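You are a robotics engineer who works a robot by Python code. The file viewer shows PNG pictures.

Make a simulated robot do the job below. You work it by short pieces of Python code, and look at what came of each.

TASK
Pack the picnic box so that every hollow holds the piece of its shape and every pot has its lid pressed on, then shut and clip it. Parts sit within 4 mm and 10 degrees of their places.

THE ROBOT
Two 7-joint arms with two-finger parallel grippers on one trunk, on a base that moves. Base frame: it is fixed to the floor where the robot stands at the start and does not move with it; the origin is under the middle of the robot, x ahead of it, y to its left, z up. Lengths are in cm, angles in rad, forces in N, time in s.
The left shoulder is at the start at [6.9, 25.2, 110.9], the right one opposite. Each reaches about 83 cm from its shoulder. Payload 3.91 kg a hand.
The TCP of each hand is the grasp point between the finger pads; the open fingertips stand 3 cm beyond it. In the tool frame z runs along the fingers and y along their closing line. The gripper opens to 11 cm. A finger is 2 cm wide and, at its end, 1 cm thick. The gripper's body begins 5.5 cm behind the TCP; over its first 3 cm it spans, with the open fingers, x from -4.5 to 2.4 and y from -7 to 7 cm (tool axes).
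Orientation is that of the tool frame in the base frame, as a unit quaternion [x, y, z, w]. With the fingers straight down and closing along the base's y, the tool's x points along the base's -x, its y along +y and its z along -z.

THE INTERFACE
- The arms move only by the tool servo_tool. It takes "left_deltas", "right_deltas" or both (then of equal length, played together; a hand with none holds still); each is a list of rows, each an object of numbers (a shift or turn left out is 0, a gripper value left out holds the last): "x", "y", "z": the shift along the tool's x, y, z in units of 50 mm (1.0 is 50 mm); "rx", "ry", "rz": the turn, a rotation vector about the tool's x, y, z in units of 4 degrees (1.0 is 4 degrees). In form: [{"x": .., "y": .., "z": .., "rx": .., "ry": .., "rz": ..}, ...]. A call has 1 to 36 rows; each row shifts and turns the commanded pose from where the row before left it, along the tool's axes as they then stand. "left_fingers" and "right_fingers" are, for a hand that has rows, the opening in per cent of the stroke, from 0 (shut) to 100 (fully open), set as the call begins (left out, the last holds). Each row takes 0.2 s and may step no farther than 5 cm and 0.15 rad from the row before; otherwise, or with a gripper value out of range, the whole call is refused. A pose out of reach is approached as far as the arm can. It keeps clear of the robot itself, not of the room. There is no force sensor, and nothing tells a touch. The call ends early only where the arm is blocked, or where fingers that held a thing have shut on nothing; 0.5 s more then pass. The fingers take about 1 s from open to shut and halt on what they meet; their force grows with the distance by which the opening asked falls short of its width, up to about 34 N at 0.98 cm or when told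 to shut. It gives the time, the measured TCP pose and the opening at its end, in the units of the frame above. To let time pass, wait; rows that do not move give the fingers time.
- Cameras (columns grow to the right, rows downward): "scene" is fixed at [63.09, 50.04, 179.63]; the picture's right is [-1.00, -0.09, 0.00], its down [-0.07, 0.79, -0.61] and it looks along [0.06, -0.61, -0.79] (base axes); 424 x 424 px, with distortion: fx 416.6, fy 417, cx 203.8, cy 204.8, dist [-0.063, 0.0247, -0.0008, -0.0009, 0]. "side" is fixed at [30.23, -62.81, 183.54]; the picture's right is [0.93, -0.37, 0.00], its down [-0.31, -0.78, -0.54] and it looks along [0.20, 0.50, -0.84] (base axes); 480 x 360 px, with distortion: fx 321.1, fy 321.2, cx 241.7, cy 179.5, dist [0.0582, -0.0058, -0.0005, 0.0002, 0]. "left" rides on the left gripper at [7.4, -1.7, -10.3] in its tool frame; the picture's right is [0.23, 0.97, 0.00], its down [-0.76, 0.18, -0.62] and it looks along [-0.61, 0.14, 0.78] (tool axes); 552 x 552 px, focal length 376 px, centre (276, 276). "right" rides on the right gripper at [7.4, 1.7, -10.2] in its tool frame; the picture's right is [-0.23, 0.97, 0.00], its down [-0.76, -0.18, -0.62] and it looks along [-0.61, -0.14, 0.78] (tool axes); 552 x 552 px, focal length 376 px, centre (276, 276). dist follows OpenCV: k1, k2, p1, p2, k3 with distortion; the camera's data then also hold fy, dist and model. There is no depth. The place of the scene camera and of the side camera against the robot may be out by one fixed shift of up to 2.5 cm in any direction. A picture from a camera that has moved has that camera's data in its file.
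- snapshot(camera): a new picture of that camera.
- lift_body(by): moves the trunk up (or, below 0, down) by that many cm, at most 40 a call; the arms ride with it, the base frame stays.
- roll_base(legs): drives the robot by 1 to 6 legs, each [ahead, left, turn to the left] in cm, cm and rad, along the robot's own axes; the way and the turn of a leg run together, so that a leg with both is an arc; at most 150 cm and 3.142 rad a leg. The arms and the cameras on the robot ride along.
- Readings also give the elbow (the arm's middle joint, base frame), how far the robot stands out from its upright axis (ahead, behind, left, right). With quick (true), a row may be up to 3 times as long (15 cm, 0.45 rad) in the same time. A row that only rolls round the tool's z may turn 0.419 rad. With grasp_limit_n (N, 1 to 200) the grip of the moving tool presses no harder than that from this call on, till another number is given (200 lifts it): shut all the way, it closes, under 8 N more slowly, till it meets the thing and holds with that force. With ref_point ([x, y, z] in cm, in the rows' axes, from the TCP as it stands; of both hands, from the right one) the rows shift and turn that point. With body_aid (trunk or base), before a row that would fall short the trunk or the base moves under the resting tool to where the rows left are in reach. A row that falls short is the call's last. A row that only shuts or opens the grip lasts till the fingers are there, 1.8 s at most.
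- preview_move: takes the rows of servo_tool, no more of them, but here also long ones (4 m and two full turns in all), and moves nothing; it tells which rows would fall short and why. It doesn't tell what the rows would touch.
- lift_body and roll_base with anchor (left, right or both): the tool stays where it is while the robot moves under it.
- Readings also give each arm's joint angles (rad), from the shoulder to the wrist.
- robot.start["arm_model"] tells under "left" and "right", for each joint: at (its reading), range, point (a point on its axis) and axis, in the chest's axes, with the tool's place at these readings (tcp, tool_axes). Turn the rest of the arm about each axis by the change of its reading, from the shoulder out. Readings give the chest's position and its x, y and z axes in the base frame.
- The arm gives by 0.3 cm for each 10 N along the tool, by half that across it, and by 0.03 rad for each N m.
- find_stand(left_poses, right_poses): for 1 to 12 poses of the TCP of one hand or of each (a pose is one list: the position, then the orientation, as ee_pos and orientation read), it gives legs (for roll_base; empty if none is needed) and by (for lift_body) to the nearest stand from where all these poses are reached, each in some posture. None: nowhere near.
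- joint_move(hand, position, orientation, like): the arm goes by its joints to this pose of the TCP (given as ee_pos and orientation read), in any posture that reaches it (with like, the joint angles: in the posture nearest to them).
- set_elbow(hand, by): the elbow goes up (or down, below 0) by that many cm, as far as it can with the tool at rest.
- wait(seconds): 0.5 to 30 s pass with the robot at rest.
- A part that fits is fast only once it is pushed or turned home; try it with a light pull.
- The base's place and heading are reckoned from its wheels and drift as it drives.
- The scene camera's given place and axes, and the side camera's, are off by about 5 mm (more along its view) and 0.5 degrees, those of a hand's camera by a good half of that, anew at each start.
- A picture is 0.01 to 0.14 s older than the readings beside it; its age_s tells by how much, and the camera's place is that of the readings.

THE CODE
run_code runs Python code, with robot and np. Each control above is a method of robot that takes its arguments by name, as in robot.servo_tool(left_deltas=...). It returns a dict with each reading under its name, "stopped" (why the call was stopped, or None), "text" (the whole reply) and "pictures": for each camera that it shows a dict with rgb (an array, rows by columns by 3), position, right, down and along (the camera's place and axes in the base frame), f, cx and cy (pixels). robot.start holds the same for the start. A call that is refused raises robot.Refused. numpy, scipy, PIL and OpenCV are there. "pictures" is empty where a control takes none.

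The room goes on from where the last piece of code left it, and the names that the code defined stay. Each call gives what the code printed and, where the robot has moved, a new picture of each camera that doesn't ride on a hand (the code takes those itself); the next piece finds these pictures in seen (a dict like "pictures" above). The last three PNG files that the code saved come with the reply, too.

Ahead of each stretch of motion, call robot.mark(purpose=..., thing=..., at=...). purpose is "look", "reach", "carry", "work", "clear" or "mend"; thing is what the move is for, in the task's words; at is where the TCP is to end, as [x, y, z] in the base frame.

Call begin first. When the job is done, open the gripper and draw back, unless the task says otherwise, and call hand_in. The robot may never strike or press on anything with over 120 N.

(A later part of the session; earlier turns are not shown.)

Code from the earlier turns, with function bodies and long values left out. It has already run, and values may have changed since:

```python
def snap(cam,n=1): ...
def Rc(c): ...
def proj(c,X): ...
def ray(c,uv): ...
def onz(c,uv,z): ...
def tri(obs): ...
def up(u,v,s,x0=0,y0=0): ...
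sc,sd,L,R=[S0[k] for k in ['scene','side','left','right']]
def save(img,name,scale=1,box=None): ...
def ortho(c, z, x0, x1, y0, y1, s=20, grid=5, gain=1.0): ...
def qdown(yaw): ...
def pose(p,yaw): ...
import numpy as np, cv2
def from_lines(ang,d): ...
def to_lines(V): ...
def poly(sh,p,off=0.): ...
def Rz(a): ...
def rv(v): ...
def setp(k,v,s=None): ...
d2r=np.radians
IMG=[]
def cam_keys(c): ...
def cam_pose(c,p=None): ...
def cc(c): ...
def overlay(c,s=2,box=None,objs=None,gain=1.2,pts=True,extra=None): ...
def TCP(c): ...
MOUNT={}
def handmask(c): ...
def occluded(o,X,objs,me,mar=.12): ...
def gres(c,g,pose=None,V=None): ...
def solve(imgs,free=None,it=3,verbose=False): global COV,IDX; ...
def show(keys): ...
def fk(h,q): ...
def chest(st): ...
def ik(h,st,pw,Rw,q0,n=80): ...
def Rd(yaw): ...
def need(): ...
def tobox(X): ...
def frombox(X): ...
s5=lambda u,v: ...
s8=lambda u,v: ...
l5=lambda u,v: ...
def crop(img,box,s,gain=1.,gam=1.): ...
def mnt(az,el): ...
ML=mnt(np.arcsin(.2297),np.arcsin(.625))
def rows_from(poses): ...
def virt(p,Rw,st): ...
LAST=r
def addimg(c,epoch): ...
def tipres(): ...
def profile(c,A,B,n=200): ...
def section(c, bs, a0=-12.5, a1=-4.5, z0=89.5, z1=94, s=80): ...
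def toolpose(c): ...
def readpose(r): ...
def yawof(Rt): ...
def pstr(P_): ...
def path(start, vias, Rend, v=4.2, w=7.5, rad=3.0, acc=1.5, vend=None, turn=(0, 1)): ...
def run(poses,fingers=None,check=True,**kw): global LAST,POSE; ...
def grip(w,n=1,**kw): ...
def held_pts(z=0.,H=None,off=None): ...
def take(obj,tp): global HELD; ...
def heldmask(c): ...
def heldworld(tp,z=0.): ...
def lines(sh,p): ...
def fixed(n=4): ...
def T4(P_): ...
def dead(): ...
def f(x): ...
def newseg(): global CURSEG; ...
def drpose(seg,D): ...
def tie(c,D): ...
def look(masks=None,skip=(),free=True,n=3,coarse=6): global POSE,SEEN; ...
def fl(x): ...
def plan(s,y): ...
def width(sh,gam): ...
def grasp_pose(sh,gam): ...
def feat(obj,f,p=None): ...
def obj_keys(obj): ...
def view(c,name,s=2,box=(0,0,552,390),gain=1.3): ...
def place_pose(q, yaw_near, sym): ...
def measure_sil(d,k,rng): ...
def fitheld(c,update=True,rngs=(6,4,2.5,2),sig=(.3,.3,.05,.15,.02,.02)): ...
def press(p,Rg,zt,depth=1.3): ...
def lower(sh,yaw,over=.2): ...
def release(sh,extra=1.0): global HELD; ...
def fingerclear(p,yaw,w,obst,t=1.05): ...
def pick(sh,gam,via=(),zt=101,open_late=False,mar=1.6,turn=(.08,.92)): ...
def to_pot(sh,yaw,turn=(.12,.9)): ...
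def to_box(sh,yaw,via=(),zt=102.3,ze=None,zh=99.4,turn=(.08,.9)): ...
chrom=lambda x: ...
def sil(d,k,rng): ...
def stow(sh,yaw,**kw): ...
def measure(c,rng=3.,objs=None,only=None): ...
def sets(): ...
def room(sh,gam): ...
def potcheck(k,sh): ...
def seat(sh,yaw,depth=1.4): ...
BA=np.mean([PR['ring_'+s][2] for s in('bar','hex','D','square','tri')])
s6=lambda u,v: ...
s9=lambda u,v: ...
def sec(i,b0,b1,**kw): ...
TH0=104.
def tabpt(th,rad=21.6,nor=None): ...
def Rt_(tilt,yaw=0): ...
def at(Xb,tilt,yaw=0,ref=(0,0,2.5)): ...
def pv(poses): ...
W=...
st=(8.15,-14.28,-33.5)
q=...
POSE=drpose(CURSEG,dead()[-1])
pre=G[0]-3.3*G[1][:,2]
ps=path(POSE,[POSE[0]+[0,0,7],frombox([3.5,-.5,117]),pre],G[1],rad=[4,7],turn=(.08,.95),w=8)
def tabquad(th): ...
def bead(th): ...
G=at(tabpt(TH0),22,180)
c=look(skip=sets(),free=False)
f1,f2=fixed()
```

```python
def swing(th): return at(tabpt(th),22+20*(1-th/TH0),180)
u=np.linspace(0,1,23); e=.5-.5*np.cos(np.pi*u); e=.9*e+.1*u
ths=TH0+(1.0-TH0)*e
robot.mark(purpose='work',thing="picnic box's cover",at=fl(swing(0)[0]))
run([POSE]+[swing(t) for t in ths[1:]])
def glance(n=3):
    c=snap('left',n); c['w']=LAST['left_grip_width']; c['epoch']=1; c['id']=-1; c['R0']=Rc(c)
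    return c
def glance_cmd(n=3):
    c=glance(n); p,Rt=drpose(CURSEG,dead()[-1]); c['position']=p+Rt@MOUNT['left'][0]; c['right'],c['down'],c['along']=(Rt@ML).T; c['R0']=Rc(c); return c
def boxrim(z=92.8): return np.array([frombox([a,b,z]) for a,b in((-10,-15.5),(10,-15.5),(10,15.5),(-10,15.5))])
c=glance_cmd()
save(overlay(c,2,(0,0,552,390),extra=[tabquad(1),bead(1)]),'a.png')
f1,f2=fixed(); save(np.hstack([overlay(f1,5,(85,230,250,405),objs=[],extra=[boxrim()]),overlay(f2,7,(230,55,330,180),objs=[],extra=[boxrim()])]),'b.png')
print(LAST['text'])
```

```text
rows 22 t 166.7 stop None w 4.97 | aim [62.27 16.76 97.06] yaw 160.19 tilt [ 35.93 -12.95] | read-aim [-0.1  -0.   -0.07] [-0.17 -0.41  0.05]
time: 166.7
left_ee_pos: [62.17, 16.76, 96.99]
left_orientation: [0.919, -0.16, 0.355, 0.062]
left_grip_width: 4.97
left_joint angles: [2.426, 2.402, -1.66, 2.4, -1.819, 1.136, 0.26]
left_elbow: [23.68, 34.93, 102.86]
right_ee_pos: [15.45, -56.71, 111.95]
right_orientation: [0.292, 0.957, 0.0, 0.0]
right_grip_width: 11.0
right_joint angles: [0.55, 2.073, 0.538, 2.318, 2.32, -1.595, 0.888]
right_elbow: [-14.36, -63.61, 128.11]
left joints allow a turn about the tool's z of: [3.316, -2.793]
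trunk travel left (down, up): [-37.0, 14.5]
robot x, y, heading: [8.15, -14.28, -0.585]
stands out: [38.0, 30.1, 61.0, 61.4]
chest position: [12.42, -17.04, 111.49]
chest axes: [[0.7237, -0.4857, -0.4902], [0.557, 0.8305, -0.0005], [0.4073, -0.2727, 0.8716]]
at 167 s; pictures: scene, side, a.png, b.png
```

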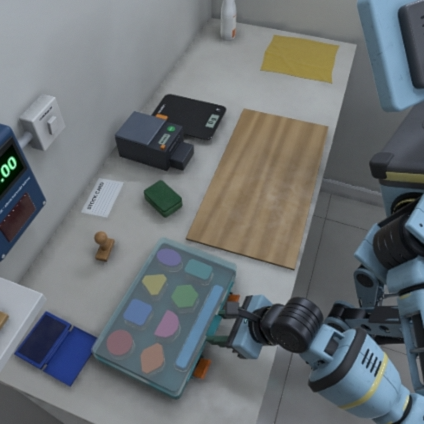

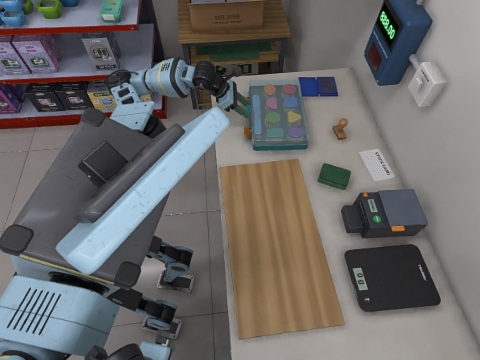

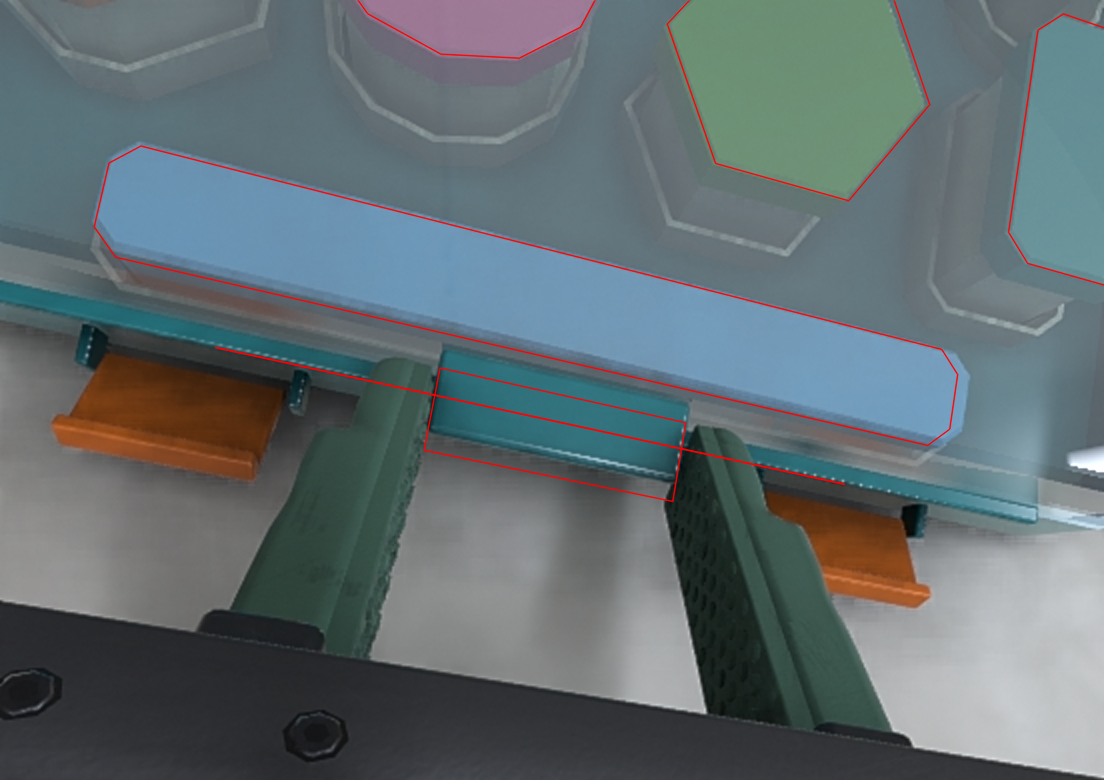

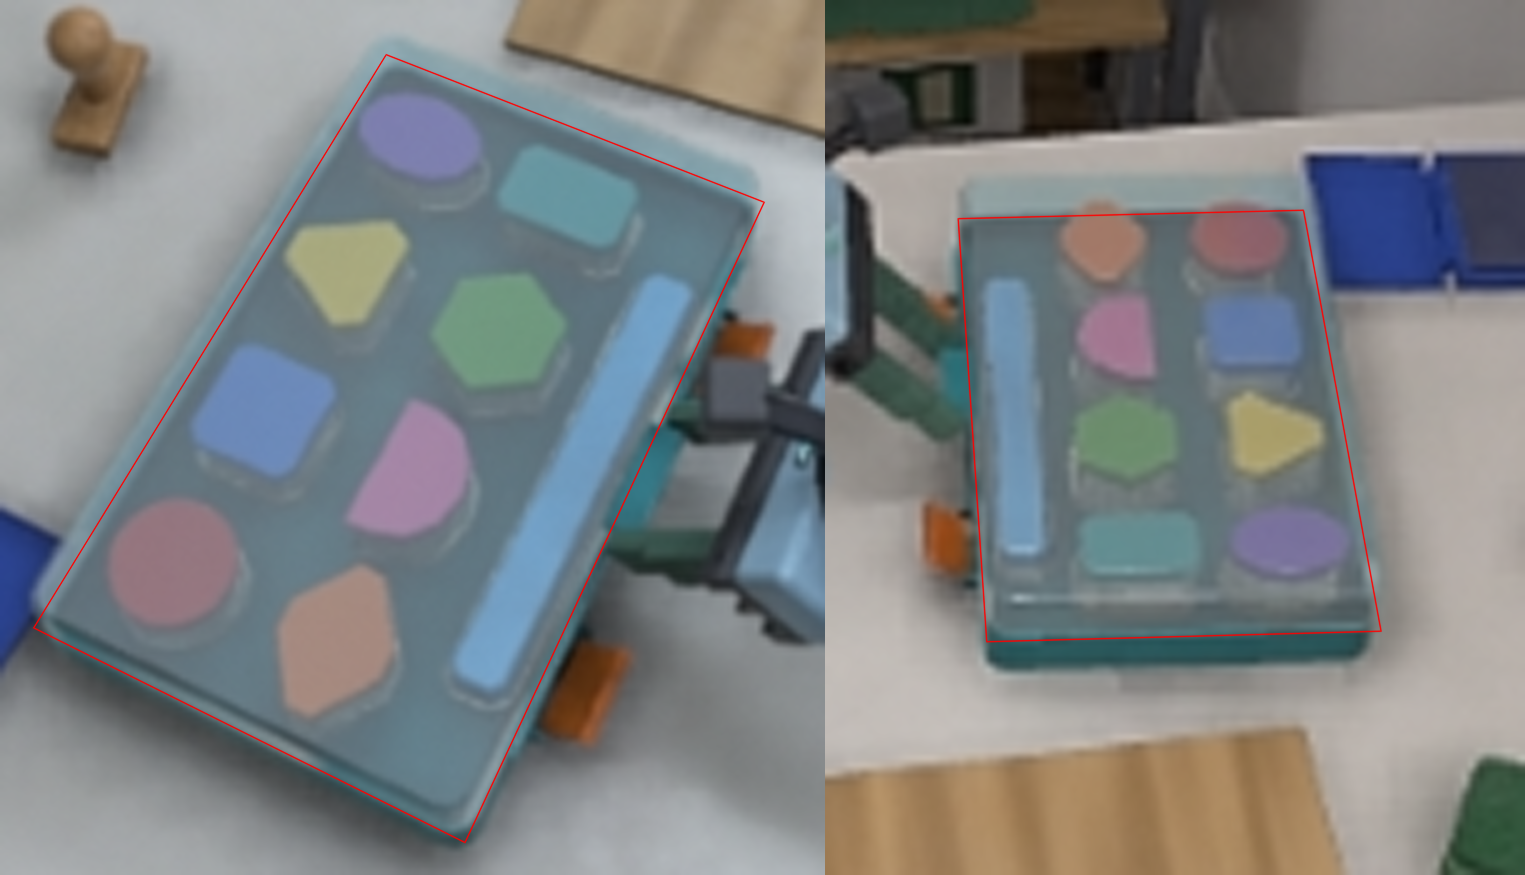

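```python
c0=c
run([POSE,(POSE[0]-[0,0,.4],POSE[1]),(POSE[0]-[0,0,.7],POSE[1])])
c=glance_cmd()
save(np.vstack([crop(k['rgb'],(0,120,552,320),2.5,1.3) for k in(c0,c)]),'a.png')
f1b,f2b=fixed(8)
save(np.vstack([np.hstack([crop(a['rgb'],(140,345,220,405),9,1.4),crop(b['rgb'],(238,112,298,157),12,1.4)]) for a,b in((f1,f2),(f1b,f2b))]),'b.png')
```

```text
rows 2 t 167.3 stop None w 4.97 | aim [62.27 16.76 96.36] yaw 160.19 tilt [ 35.93 -12.95] | read-aim [-0.09 -0.01  0.31] [-0.07 -0.68 -0.02]
at 167 s; pictures: scene, side, a.png, b.png
```

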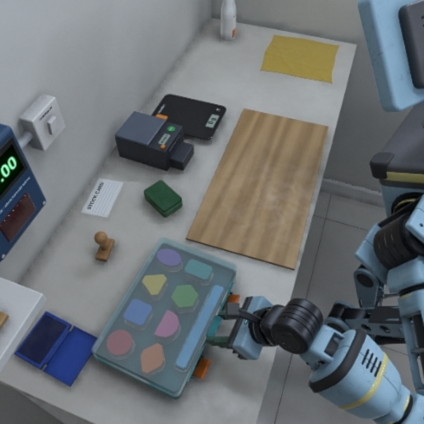

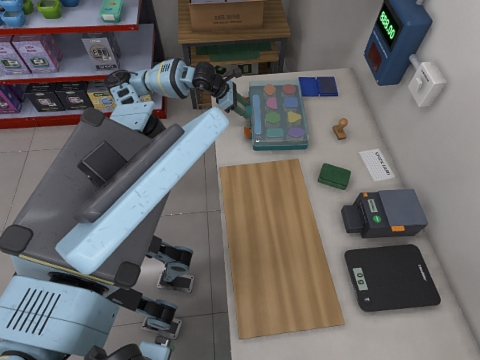

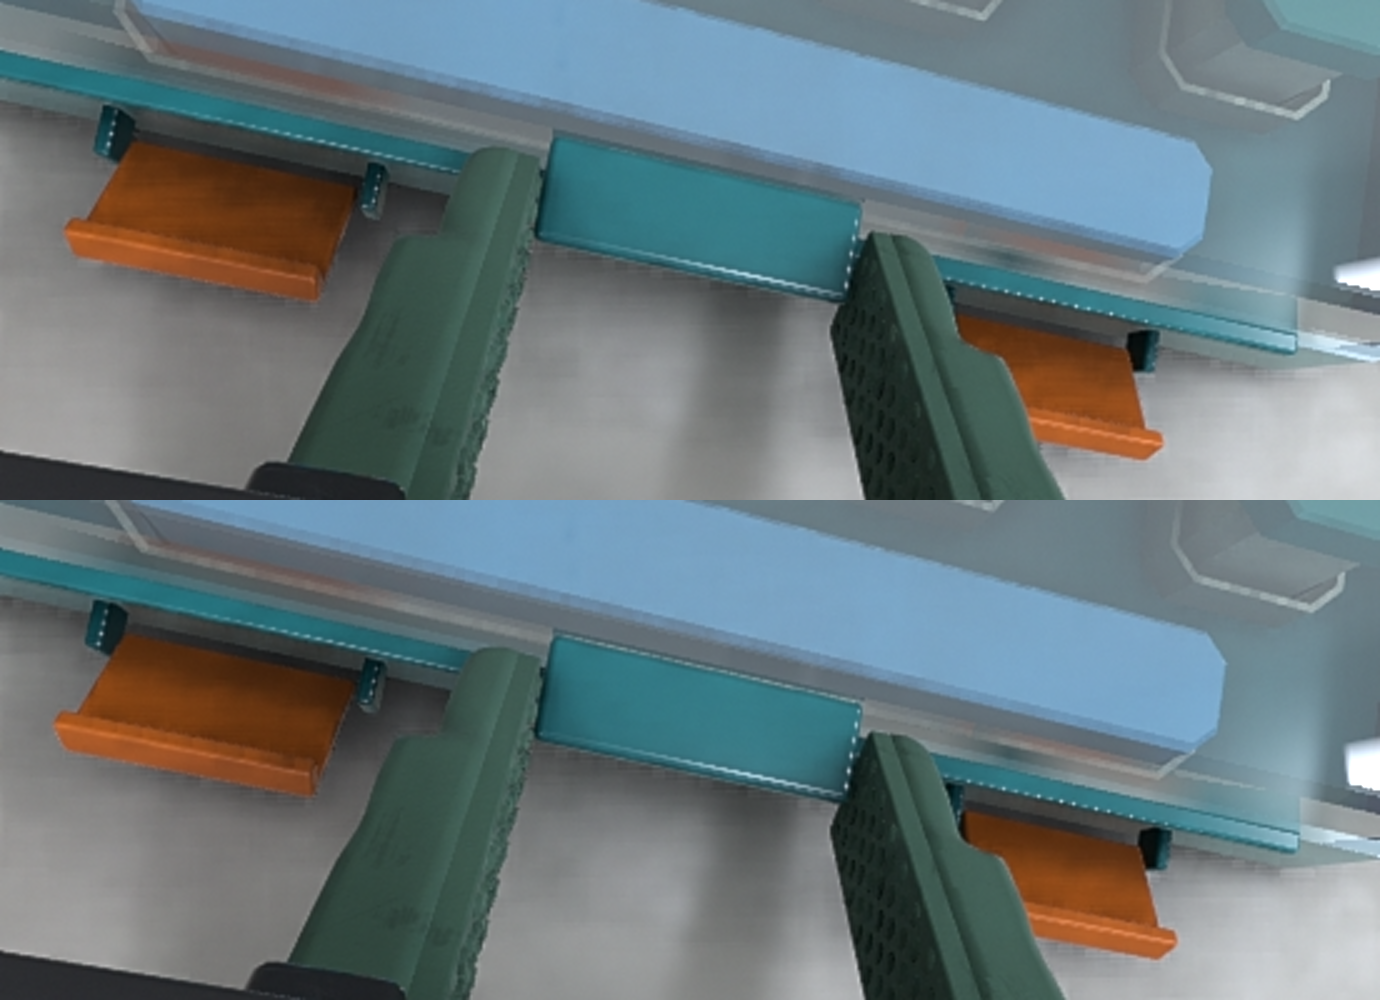

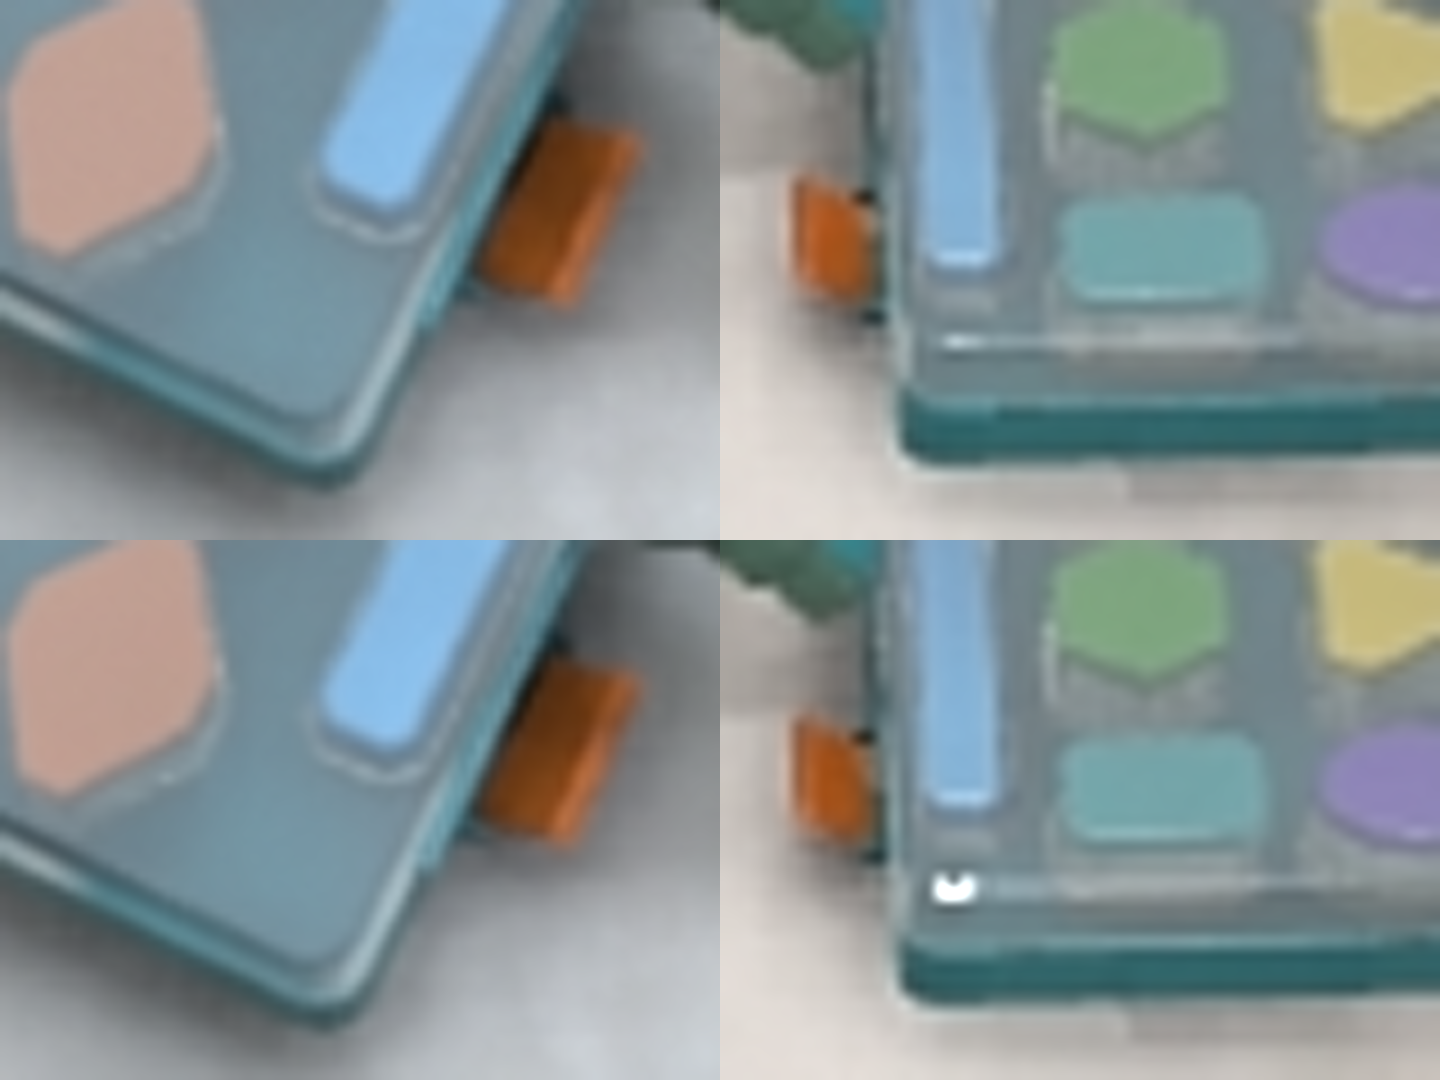

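```python
cr=glance(); CR=cc(cr); C0=cc(c0)
def onb(C,uv,b):
    o=tobox(C['position']); d=Rz(-BA)@ray(C,uv); return (o+d*(b-o[1])/d[1]).round(2)
h0=lambda u,v:(C0,up(u,v,2.5,0,120)); h1=lambda u,v:(CR,up(u,v-500,2.5,0,120))
print('bead end before',onb(*h0(1297,343),-12.08),'now',onb(*h1(1298,843),-12.08))
i8=lambda u,v:(cc(IMG[8]),up(u,v,4,380,0)); i31=lambda u,v:(cc(IMG[31]),up(u-640,v,4,380,245)); i58=lambda u,v:(cc(IMG[58]),up(u-1080,v,4,420,0)); l5=lambda u,v:(cc(L),up(u,v,5,175,215))
for n,o in {'L clip, left outer tip':[h0(70,252),i58(1463,232),i31(843,385)],'L clip left hook':[h0(68,219),i58(1418,241),i31(822,378)],'L clip right outer':[h0(317,300),i31(997,172),l5(1100,388)],'L clip right root':[h0(357,186),l5(1030,412)],'L clip left root':[h0(135,141),l5(1135,475)],'bracket':[h0(108,152),i58(1230,318),l5(1137,478)]}.items():
    X,e=tri(o); print(n,tobox(X).round(2),e)
sec=section(C0,np.linspace(6.5,9,15),a0=-14.5,a1=-8.5,z0=89.5,z1=94.5,s=100); s2=section(cc(L),np.linspace(-8.5,-7,15),a0=-14.5,a1=-8.5,z0=89.5,z1=94.5,s=100); s3=section(cc(IMG[30]),np.linspace(8,9.2,15),a0=-14.5,a1=-8.5,z0=89.5,z1=94.5,s=100)
org=lambda x:(x[...,0].astype(float)-x[...,2]>50)
save(np.hstack([sec,np.where((org(sec)&org(s2)&org(s3))[...,None],[255,255,255],sec*.5+s3*.3)]),'a.png')
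```

```text
bead end before [-10.07 -12.08  93.34] now [-10.05 -12.08  92.76]
L clip, left outer tip [-12.72  10.04  92.46] [[-2.7, -1.8], [1.2, -1.0], [0.4, -1.5]]
L clip left hook [-12.24   9.95  92.61] [[1.2, -0.1], [1.2, 0.5], [-0.4, -0.1]]
L clip right outer [-12.84   6.09  92.29] [[-2.4, 1.4], [0.4, -1.0], [-0.6, 0.4]]
L clip right root [-10.49   6.07  91.07] [[-1.6, 1.8], [-0.8, 0.3]]
L clip left root [-10.64   9.79  91.59] [[-2.4, 1.9], [-0.9, 0.2]]
bracket [-10.74  10.16  91.52] [[-0.3, -1.9], [-1.1, -2.2], [0.9, -0.1]]
at 167 s; pictures: a.png
```

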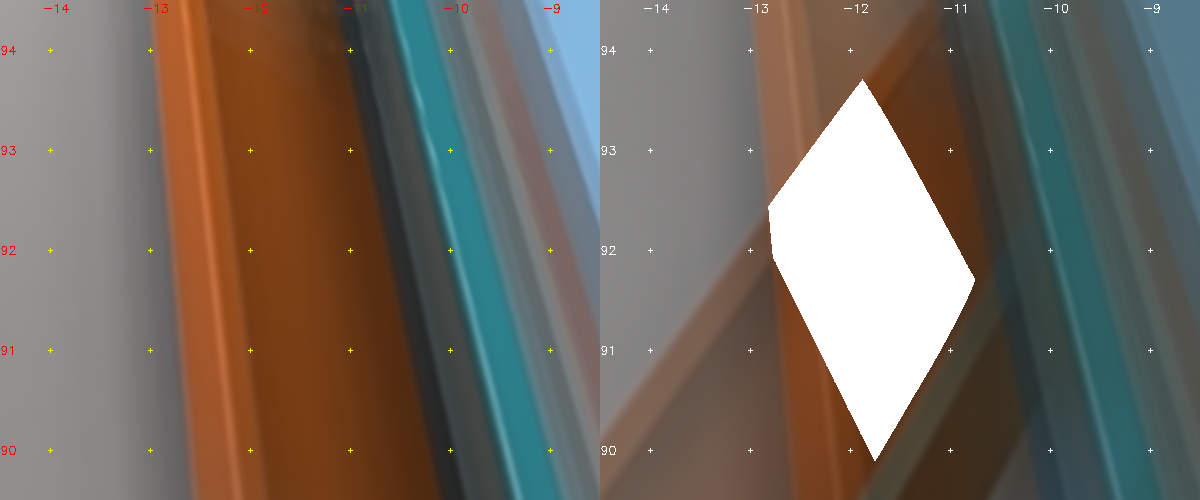

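```python
HC=np.array([-10.55,91.3]); RHO=2.49; TC=15
def corner(a,b,z,t=None): return at([a,b,z],TC if t is None else t,180,ref=(.97,0,3))
def cliparc(b,t,over=.2):
    u=np.array([-np.sin(d2r(t)),np.cos(d2r(t))]); o=[]
    for ph,s in zip((67,57,46,35,25,16),(.9,.8,.72,.65,.6,.58)):
        q=HC+RHO*np.array([-np.sin(d2r(ph)),np.cos(d2r(ph))])-s*u; o.append(corner(q[0],b,q[1],t))
    return o+[corner(-10.75,b,93.22,t),corner(-10.7+over,b,93.24,t)]
print([tobox(p_[0]+p_[1]@[.97,0,3]).round(2) for p_ in cliparc(0,15)])
A=corner(-14.2,-7.95,94.2); S_=corner(-13.3,-7.95,91.3)
back=POSE[0]+Rz(BA)@[-2.6,0,.7]
ps=[POSE]+path(POSE,[back,A[0]],A[1],rad=.8,turn=(.15,1),v=3)
for p_ in ps: print(tobox(p_[0]+p_[1]@[.97,0,3]).round(2))
t=pv(ps[1:]+[S_]+cliparc(-7.95,15)); print(t)
assert 'every row' in t
robot.mark(purpose='reach',thing='right clip of the picnic box',at=fl(S_[0]))
run(ps,fingers=6.2)
run(path(POSE,[corner(-13.9,-7.95,91.8)[0],S_[0]],S_[1],rad=.7,v=1.0),fingers=0)
c=glance_cmd(); print(LAST['text'])
def clipq(b,ph): 
    q=HC+RHO*np.array([-np.sin(d2r(ph)),np.cos(d2r(ph))]); return np.array([frombox(x) for x in([HC[0],b-2,HC[1]],[q[0],b-2,q[1]],[q[0],b+2,q[1]],[HC[0],b+2,HC[1]])])
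save(overlay(c,2,(0,0,552,390),extra=[clipq(-7.95,67.6),clipq(7.95,67.6)]),'a.png'); cpre=c
f1,f2=fixed(8)
save(np.vstack([np.hstack([crop(a['rgb'],(140,345,220,405),9,1.4),crop(b['rgb'],(238,112,298,157),12,1.4)]) for a,b in((f1b,f2b),(f1,f2))]),'b.png')
```

```text
[array([-12.61,   0.  ,  91.4 ]), array([-12.43,   0.  ,  91.88]), array([-12.15,   0.  ,  92.33]), array([-11.81,  -0.  ,  92.71]), array([-11.45,  -0.  ,  92.98]), array([-11.09,   0.  ,  93.13]), array([-10.75,   0.  ,  93.22]), array([-10.5 ,   0.  ,  93.24])]
[-10.36  -0.    94.77]
[-10.36  -0.    94.77]
[-11.11  -0.    94.97]
[-12.71  -0.11  95.3 ]
[-13.2   -1.63  95.13]
[-13.53  -3.71  94.76]
[-13.89  -5.81  94.43]
[-14.13  -7.39  94.25]
[-14.2   -7.95  94.2 ]
every row is in reach
rows 8 t 169.6 stop None w 6.16 | aim [56.91 10.25 96.85] yaw 160.19 tilt [13.95 -5.03] | read-aim [-0.2  -0.04  0.13] [-0.32  0.01  0.15]
rows 4 t 170.9 stop None w 4.66 | aim [57.76  9.94 93.95] yaw 160.19 tilt [13.95 -5.03] | read-aim [-0.2   0.04  0.01] [-0.18  0.1   0.16]
time: 170.9
left_ee_pos: [57.56, 9.98, 93.96]
left_orientation: [0.977, -0.169, 0.128, 0.024]
left_grip_width: 4.66
left_joint angles: [2.231, 2.073, -1.602, 2.471, -1.693, 1.477, 0.648]
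left_elbow: [33.62, 35.71, 108.54]
right_ee_pos: [15.39, -56.73, 111.93]
right_orientation: [0.292, 0.957, 0.0, 0.0]
right_grip_width: 11.0
right_joint angles: [0.548, 2.073, 0.536, 2.32, 2.318, -1.592, 0.89]
right_elbow: [-14.51, -63.42, 128.22]
left joints allow a turn about the tool's z of: [3.665, -2.269]
trunk travel left (down, up): [-37.0, 14.5]
robot x, y, heading: [8.15, -14.28, -0.585]
stands out: [37.9, 30.1, 62.2, 61.5]
chest position: [12.38, -17.19, 111.58]
chest axes: [[0.7244, -0.4859, -0.489], [0.557, 0.8305, 0.0], [0.4061, -0.2724, 0.8723]]
at 173 s; pictures: scene, side, a.png, b.png
```

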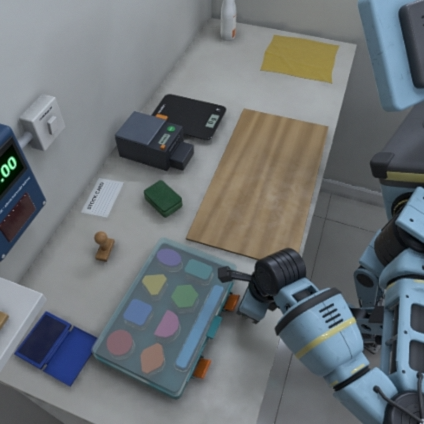

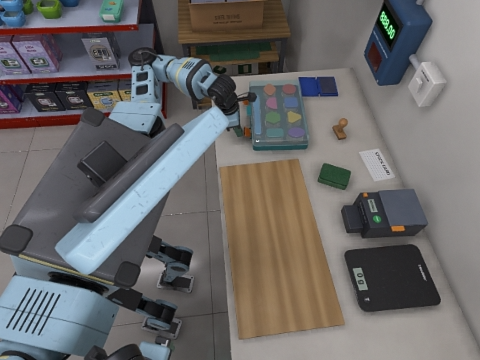

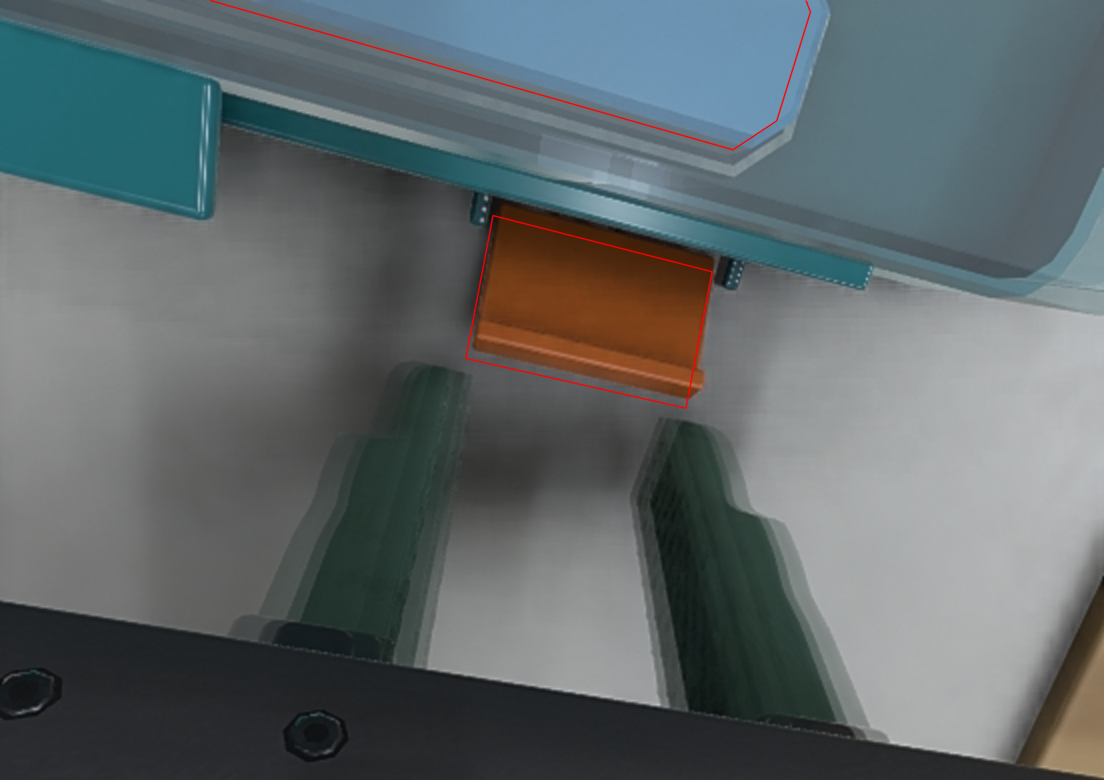

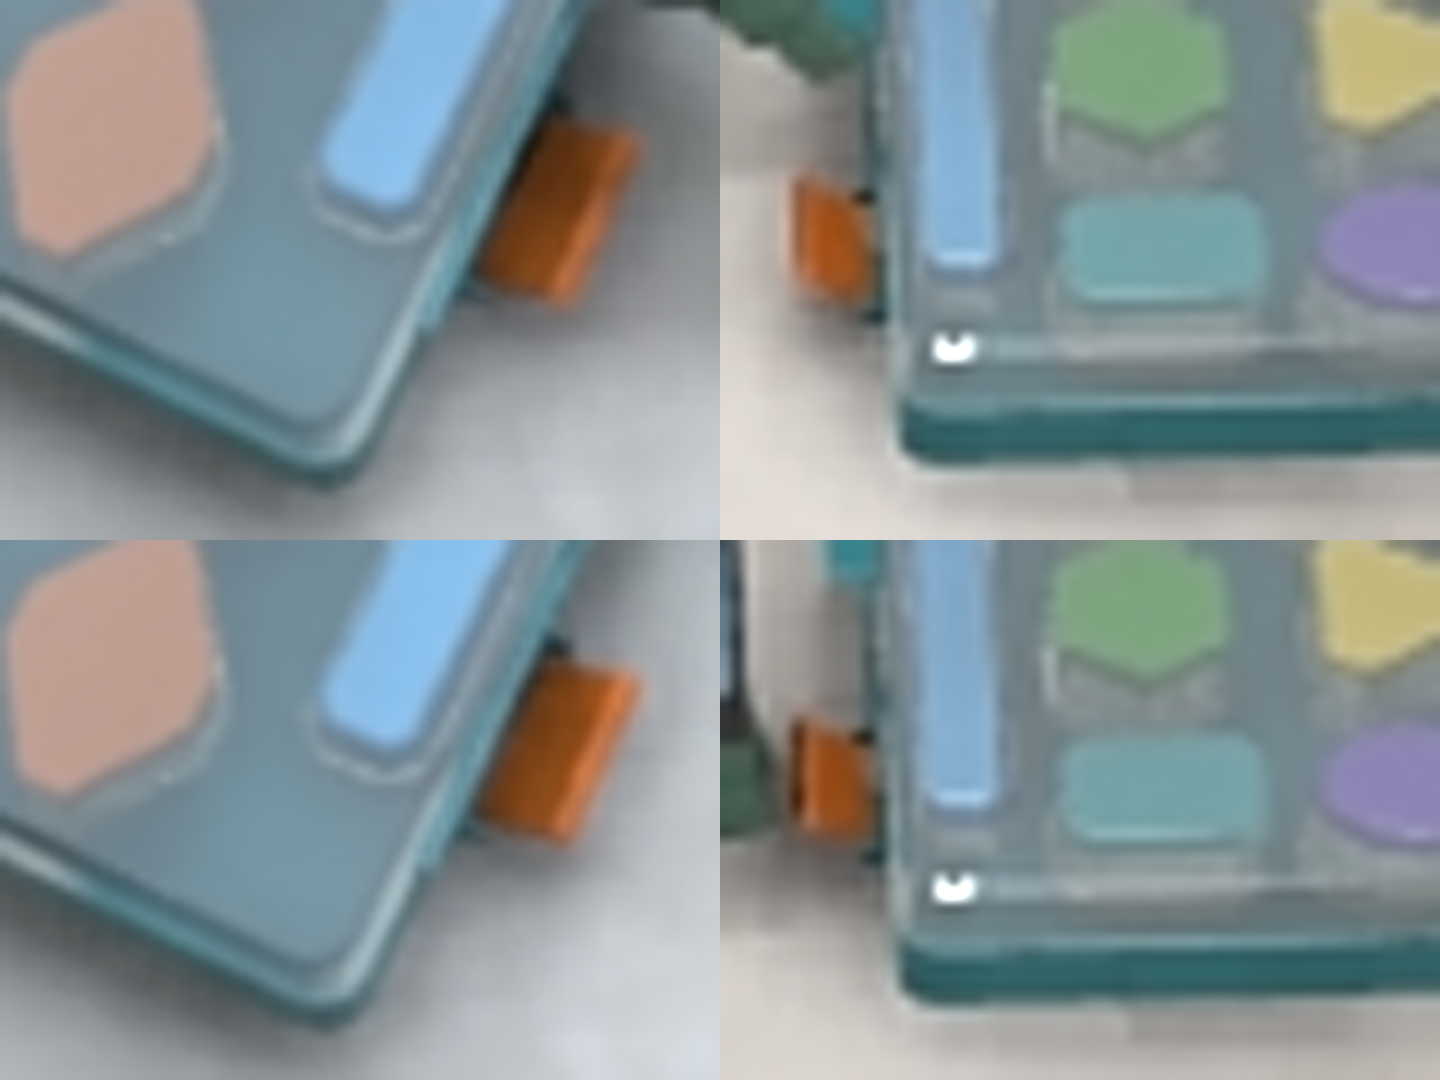

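```python
OFF=Rz(BA)@[-.17,.1,.03]; POSE=(POSE[0]+OFF,POSE[1])
arc=cliparc(-7.95,15)
robot.mark(purpose='work',thing='right clip of the picnic box',at=fl(arc[-1][0]))
run([POSE,POSE]+arc,fingers=0,grasp_limit_n=200)
c=glance(); print(tobox(readpose(LAST)[0]+readpose(LAST)[1]@[.97,0,3]).round(2))
save(overlay(c,2,(0,0,552,390),extra=[clipq(-7.95,4)]),'a.png')
f1,f2=fixed(8)
save(np.vstack([np.hstack([crop(a['rgb'],(140,345,220,405),9,1.4),crop(b['rgb'],(238,112,298,157),12,1.4)]) for a,b in((f1b,f2b),(f1,f2))]),'b.png')
save(crop(c['rgb'],(180,130,420,260),5,1.5),'c.png')
```

```text
rows 9 t 175.7 stop None w 0.01 | aim [60.39  8.99 95.89] yaw 160.19 tilt [13.95 -5.03] | read-aim [-0.2  -0.    0.03] [0.02 0.53 0.05]
[-10.71  -8.03  93.26]
at 176 s; pictures: scene, side, a.png, b.png, c.png
```

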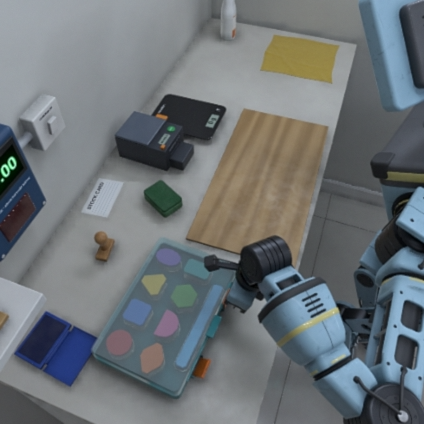

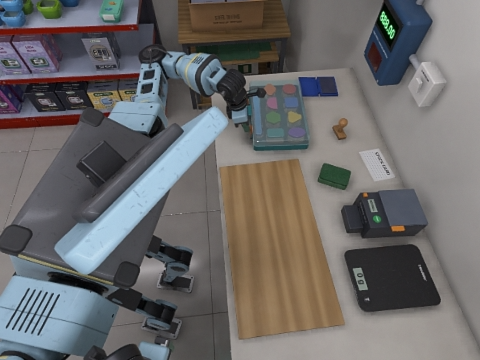

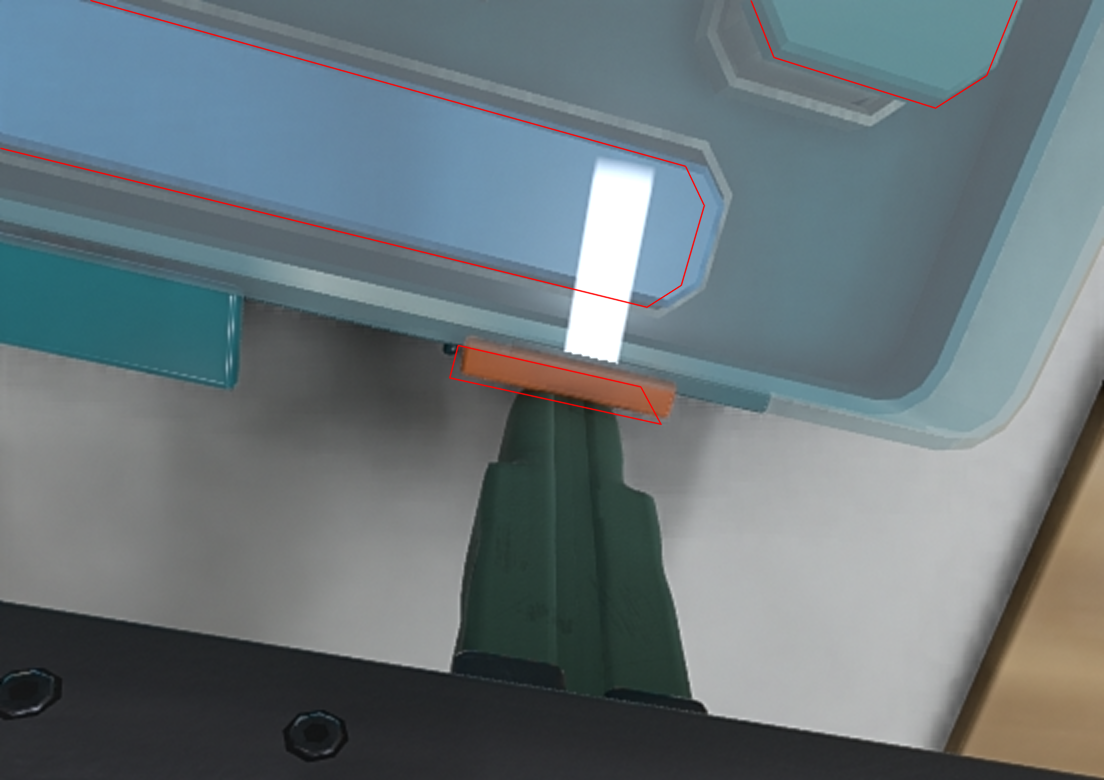

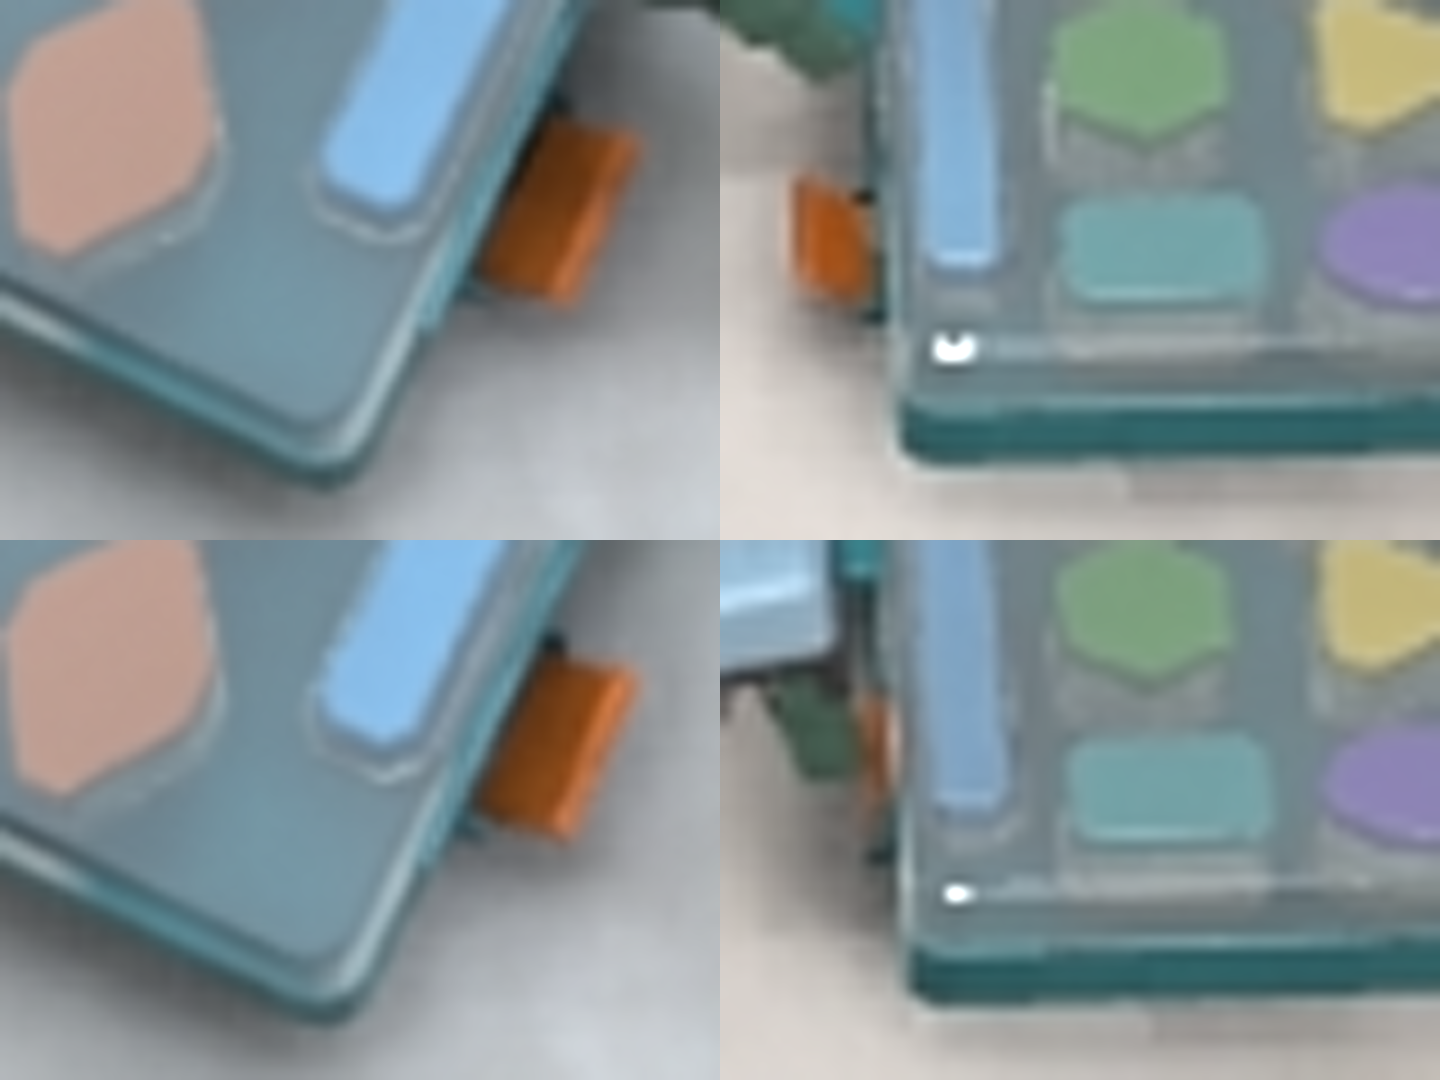

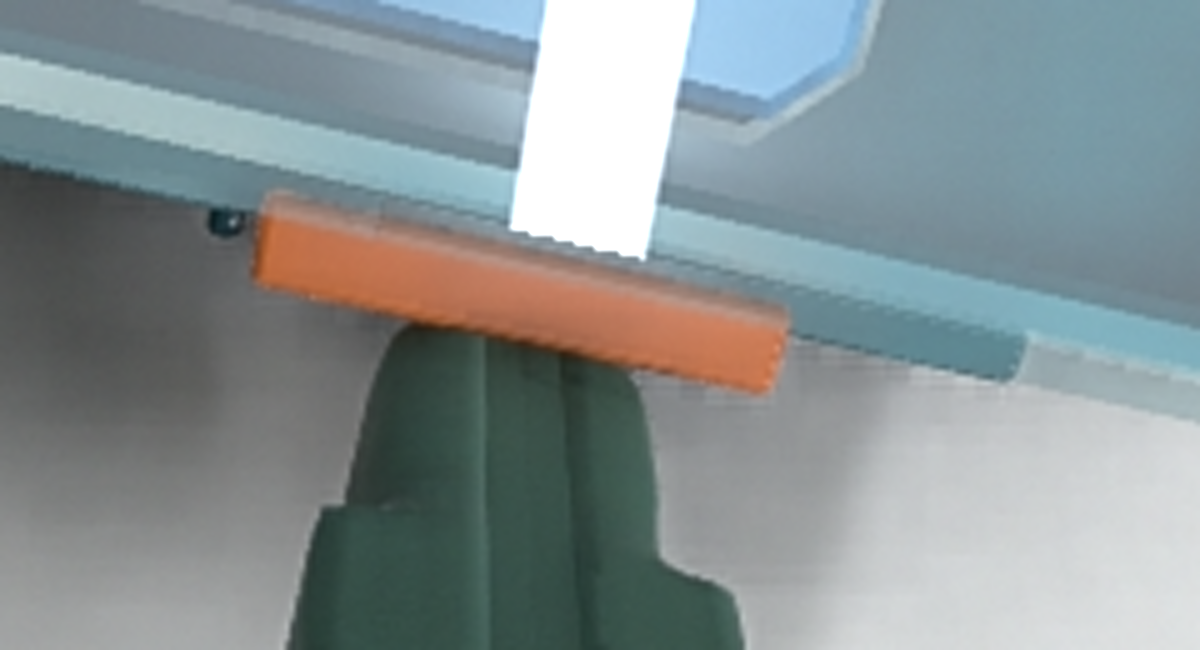

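```python
cR1=c; fR=(f1,f2)
S_=corner(-13.25,7.9,91.3)
robot.mark(purpose='reach',thing='left clip of the picnic box',at=fl(S_[0]))
ps=path(POSE,[corner(-13.5,-7.7,93.1)[0],corner(-13.9,4.5,91.6)[0],S_[0]],S_[1],rad=[1.5,3],v=3.2)
for p_ in ps: print(tobox(p_[0]+p_[1]@[.97,0,3]).round(2))
run(ps)
c=glance(); print(tobox(readpose(LAST)[0]+readpose(LAST)[1]@[.97,0,3]).round(2))
save(overlay(c,2,(0,0,552,390),extra=[clipq(7.95,67.6)]),'a.png')
f1,f2=fixed(8)
save(np.vstack([np.hstack([crop(a['rgb'],(190,265,270,325),9,1.4),crop(b['rgb'],(238,112,298,157),12,1.4)]) for a,b in(fR,(f1,f2))]),'b.png')
```

```text
[-10.5   -7.95  93.24]
[-11.23  -7.89  93.21]
[-13.    -7.48  93.09]
[-13.57  -5.6   92.84]
[-13.67  -2.61  92.47]
[-13.77   0.44  92.1 ]
[-13.79   3.47  91.74]
[-13.58   5.91  91.48]
[-13.35   7.38  91.35]
[-13.25   7.9   91.3 ]
rows 9 t 178.0 stop None w 0.01 | aim [63.18 24.83 93.95] yaw 160.19 tilt [13.95 -5.03] | read-aim [ 0.   -0.15 -0.04] [-0.2  -0.01  0.16]
[-13.19   7.75  91.27]
at 178 s; pictures: scene, side, a.png, b.png
```

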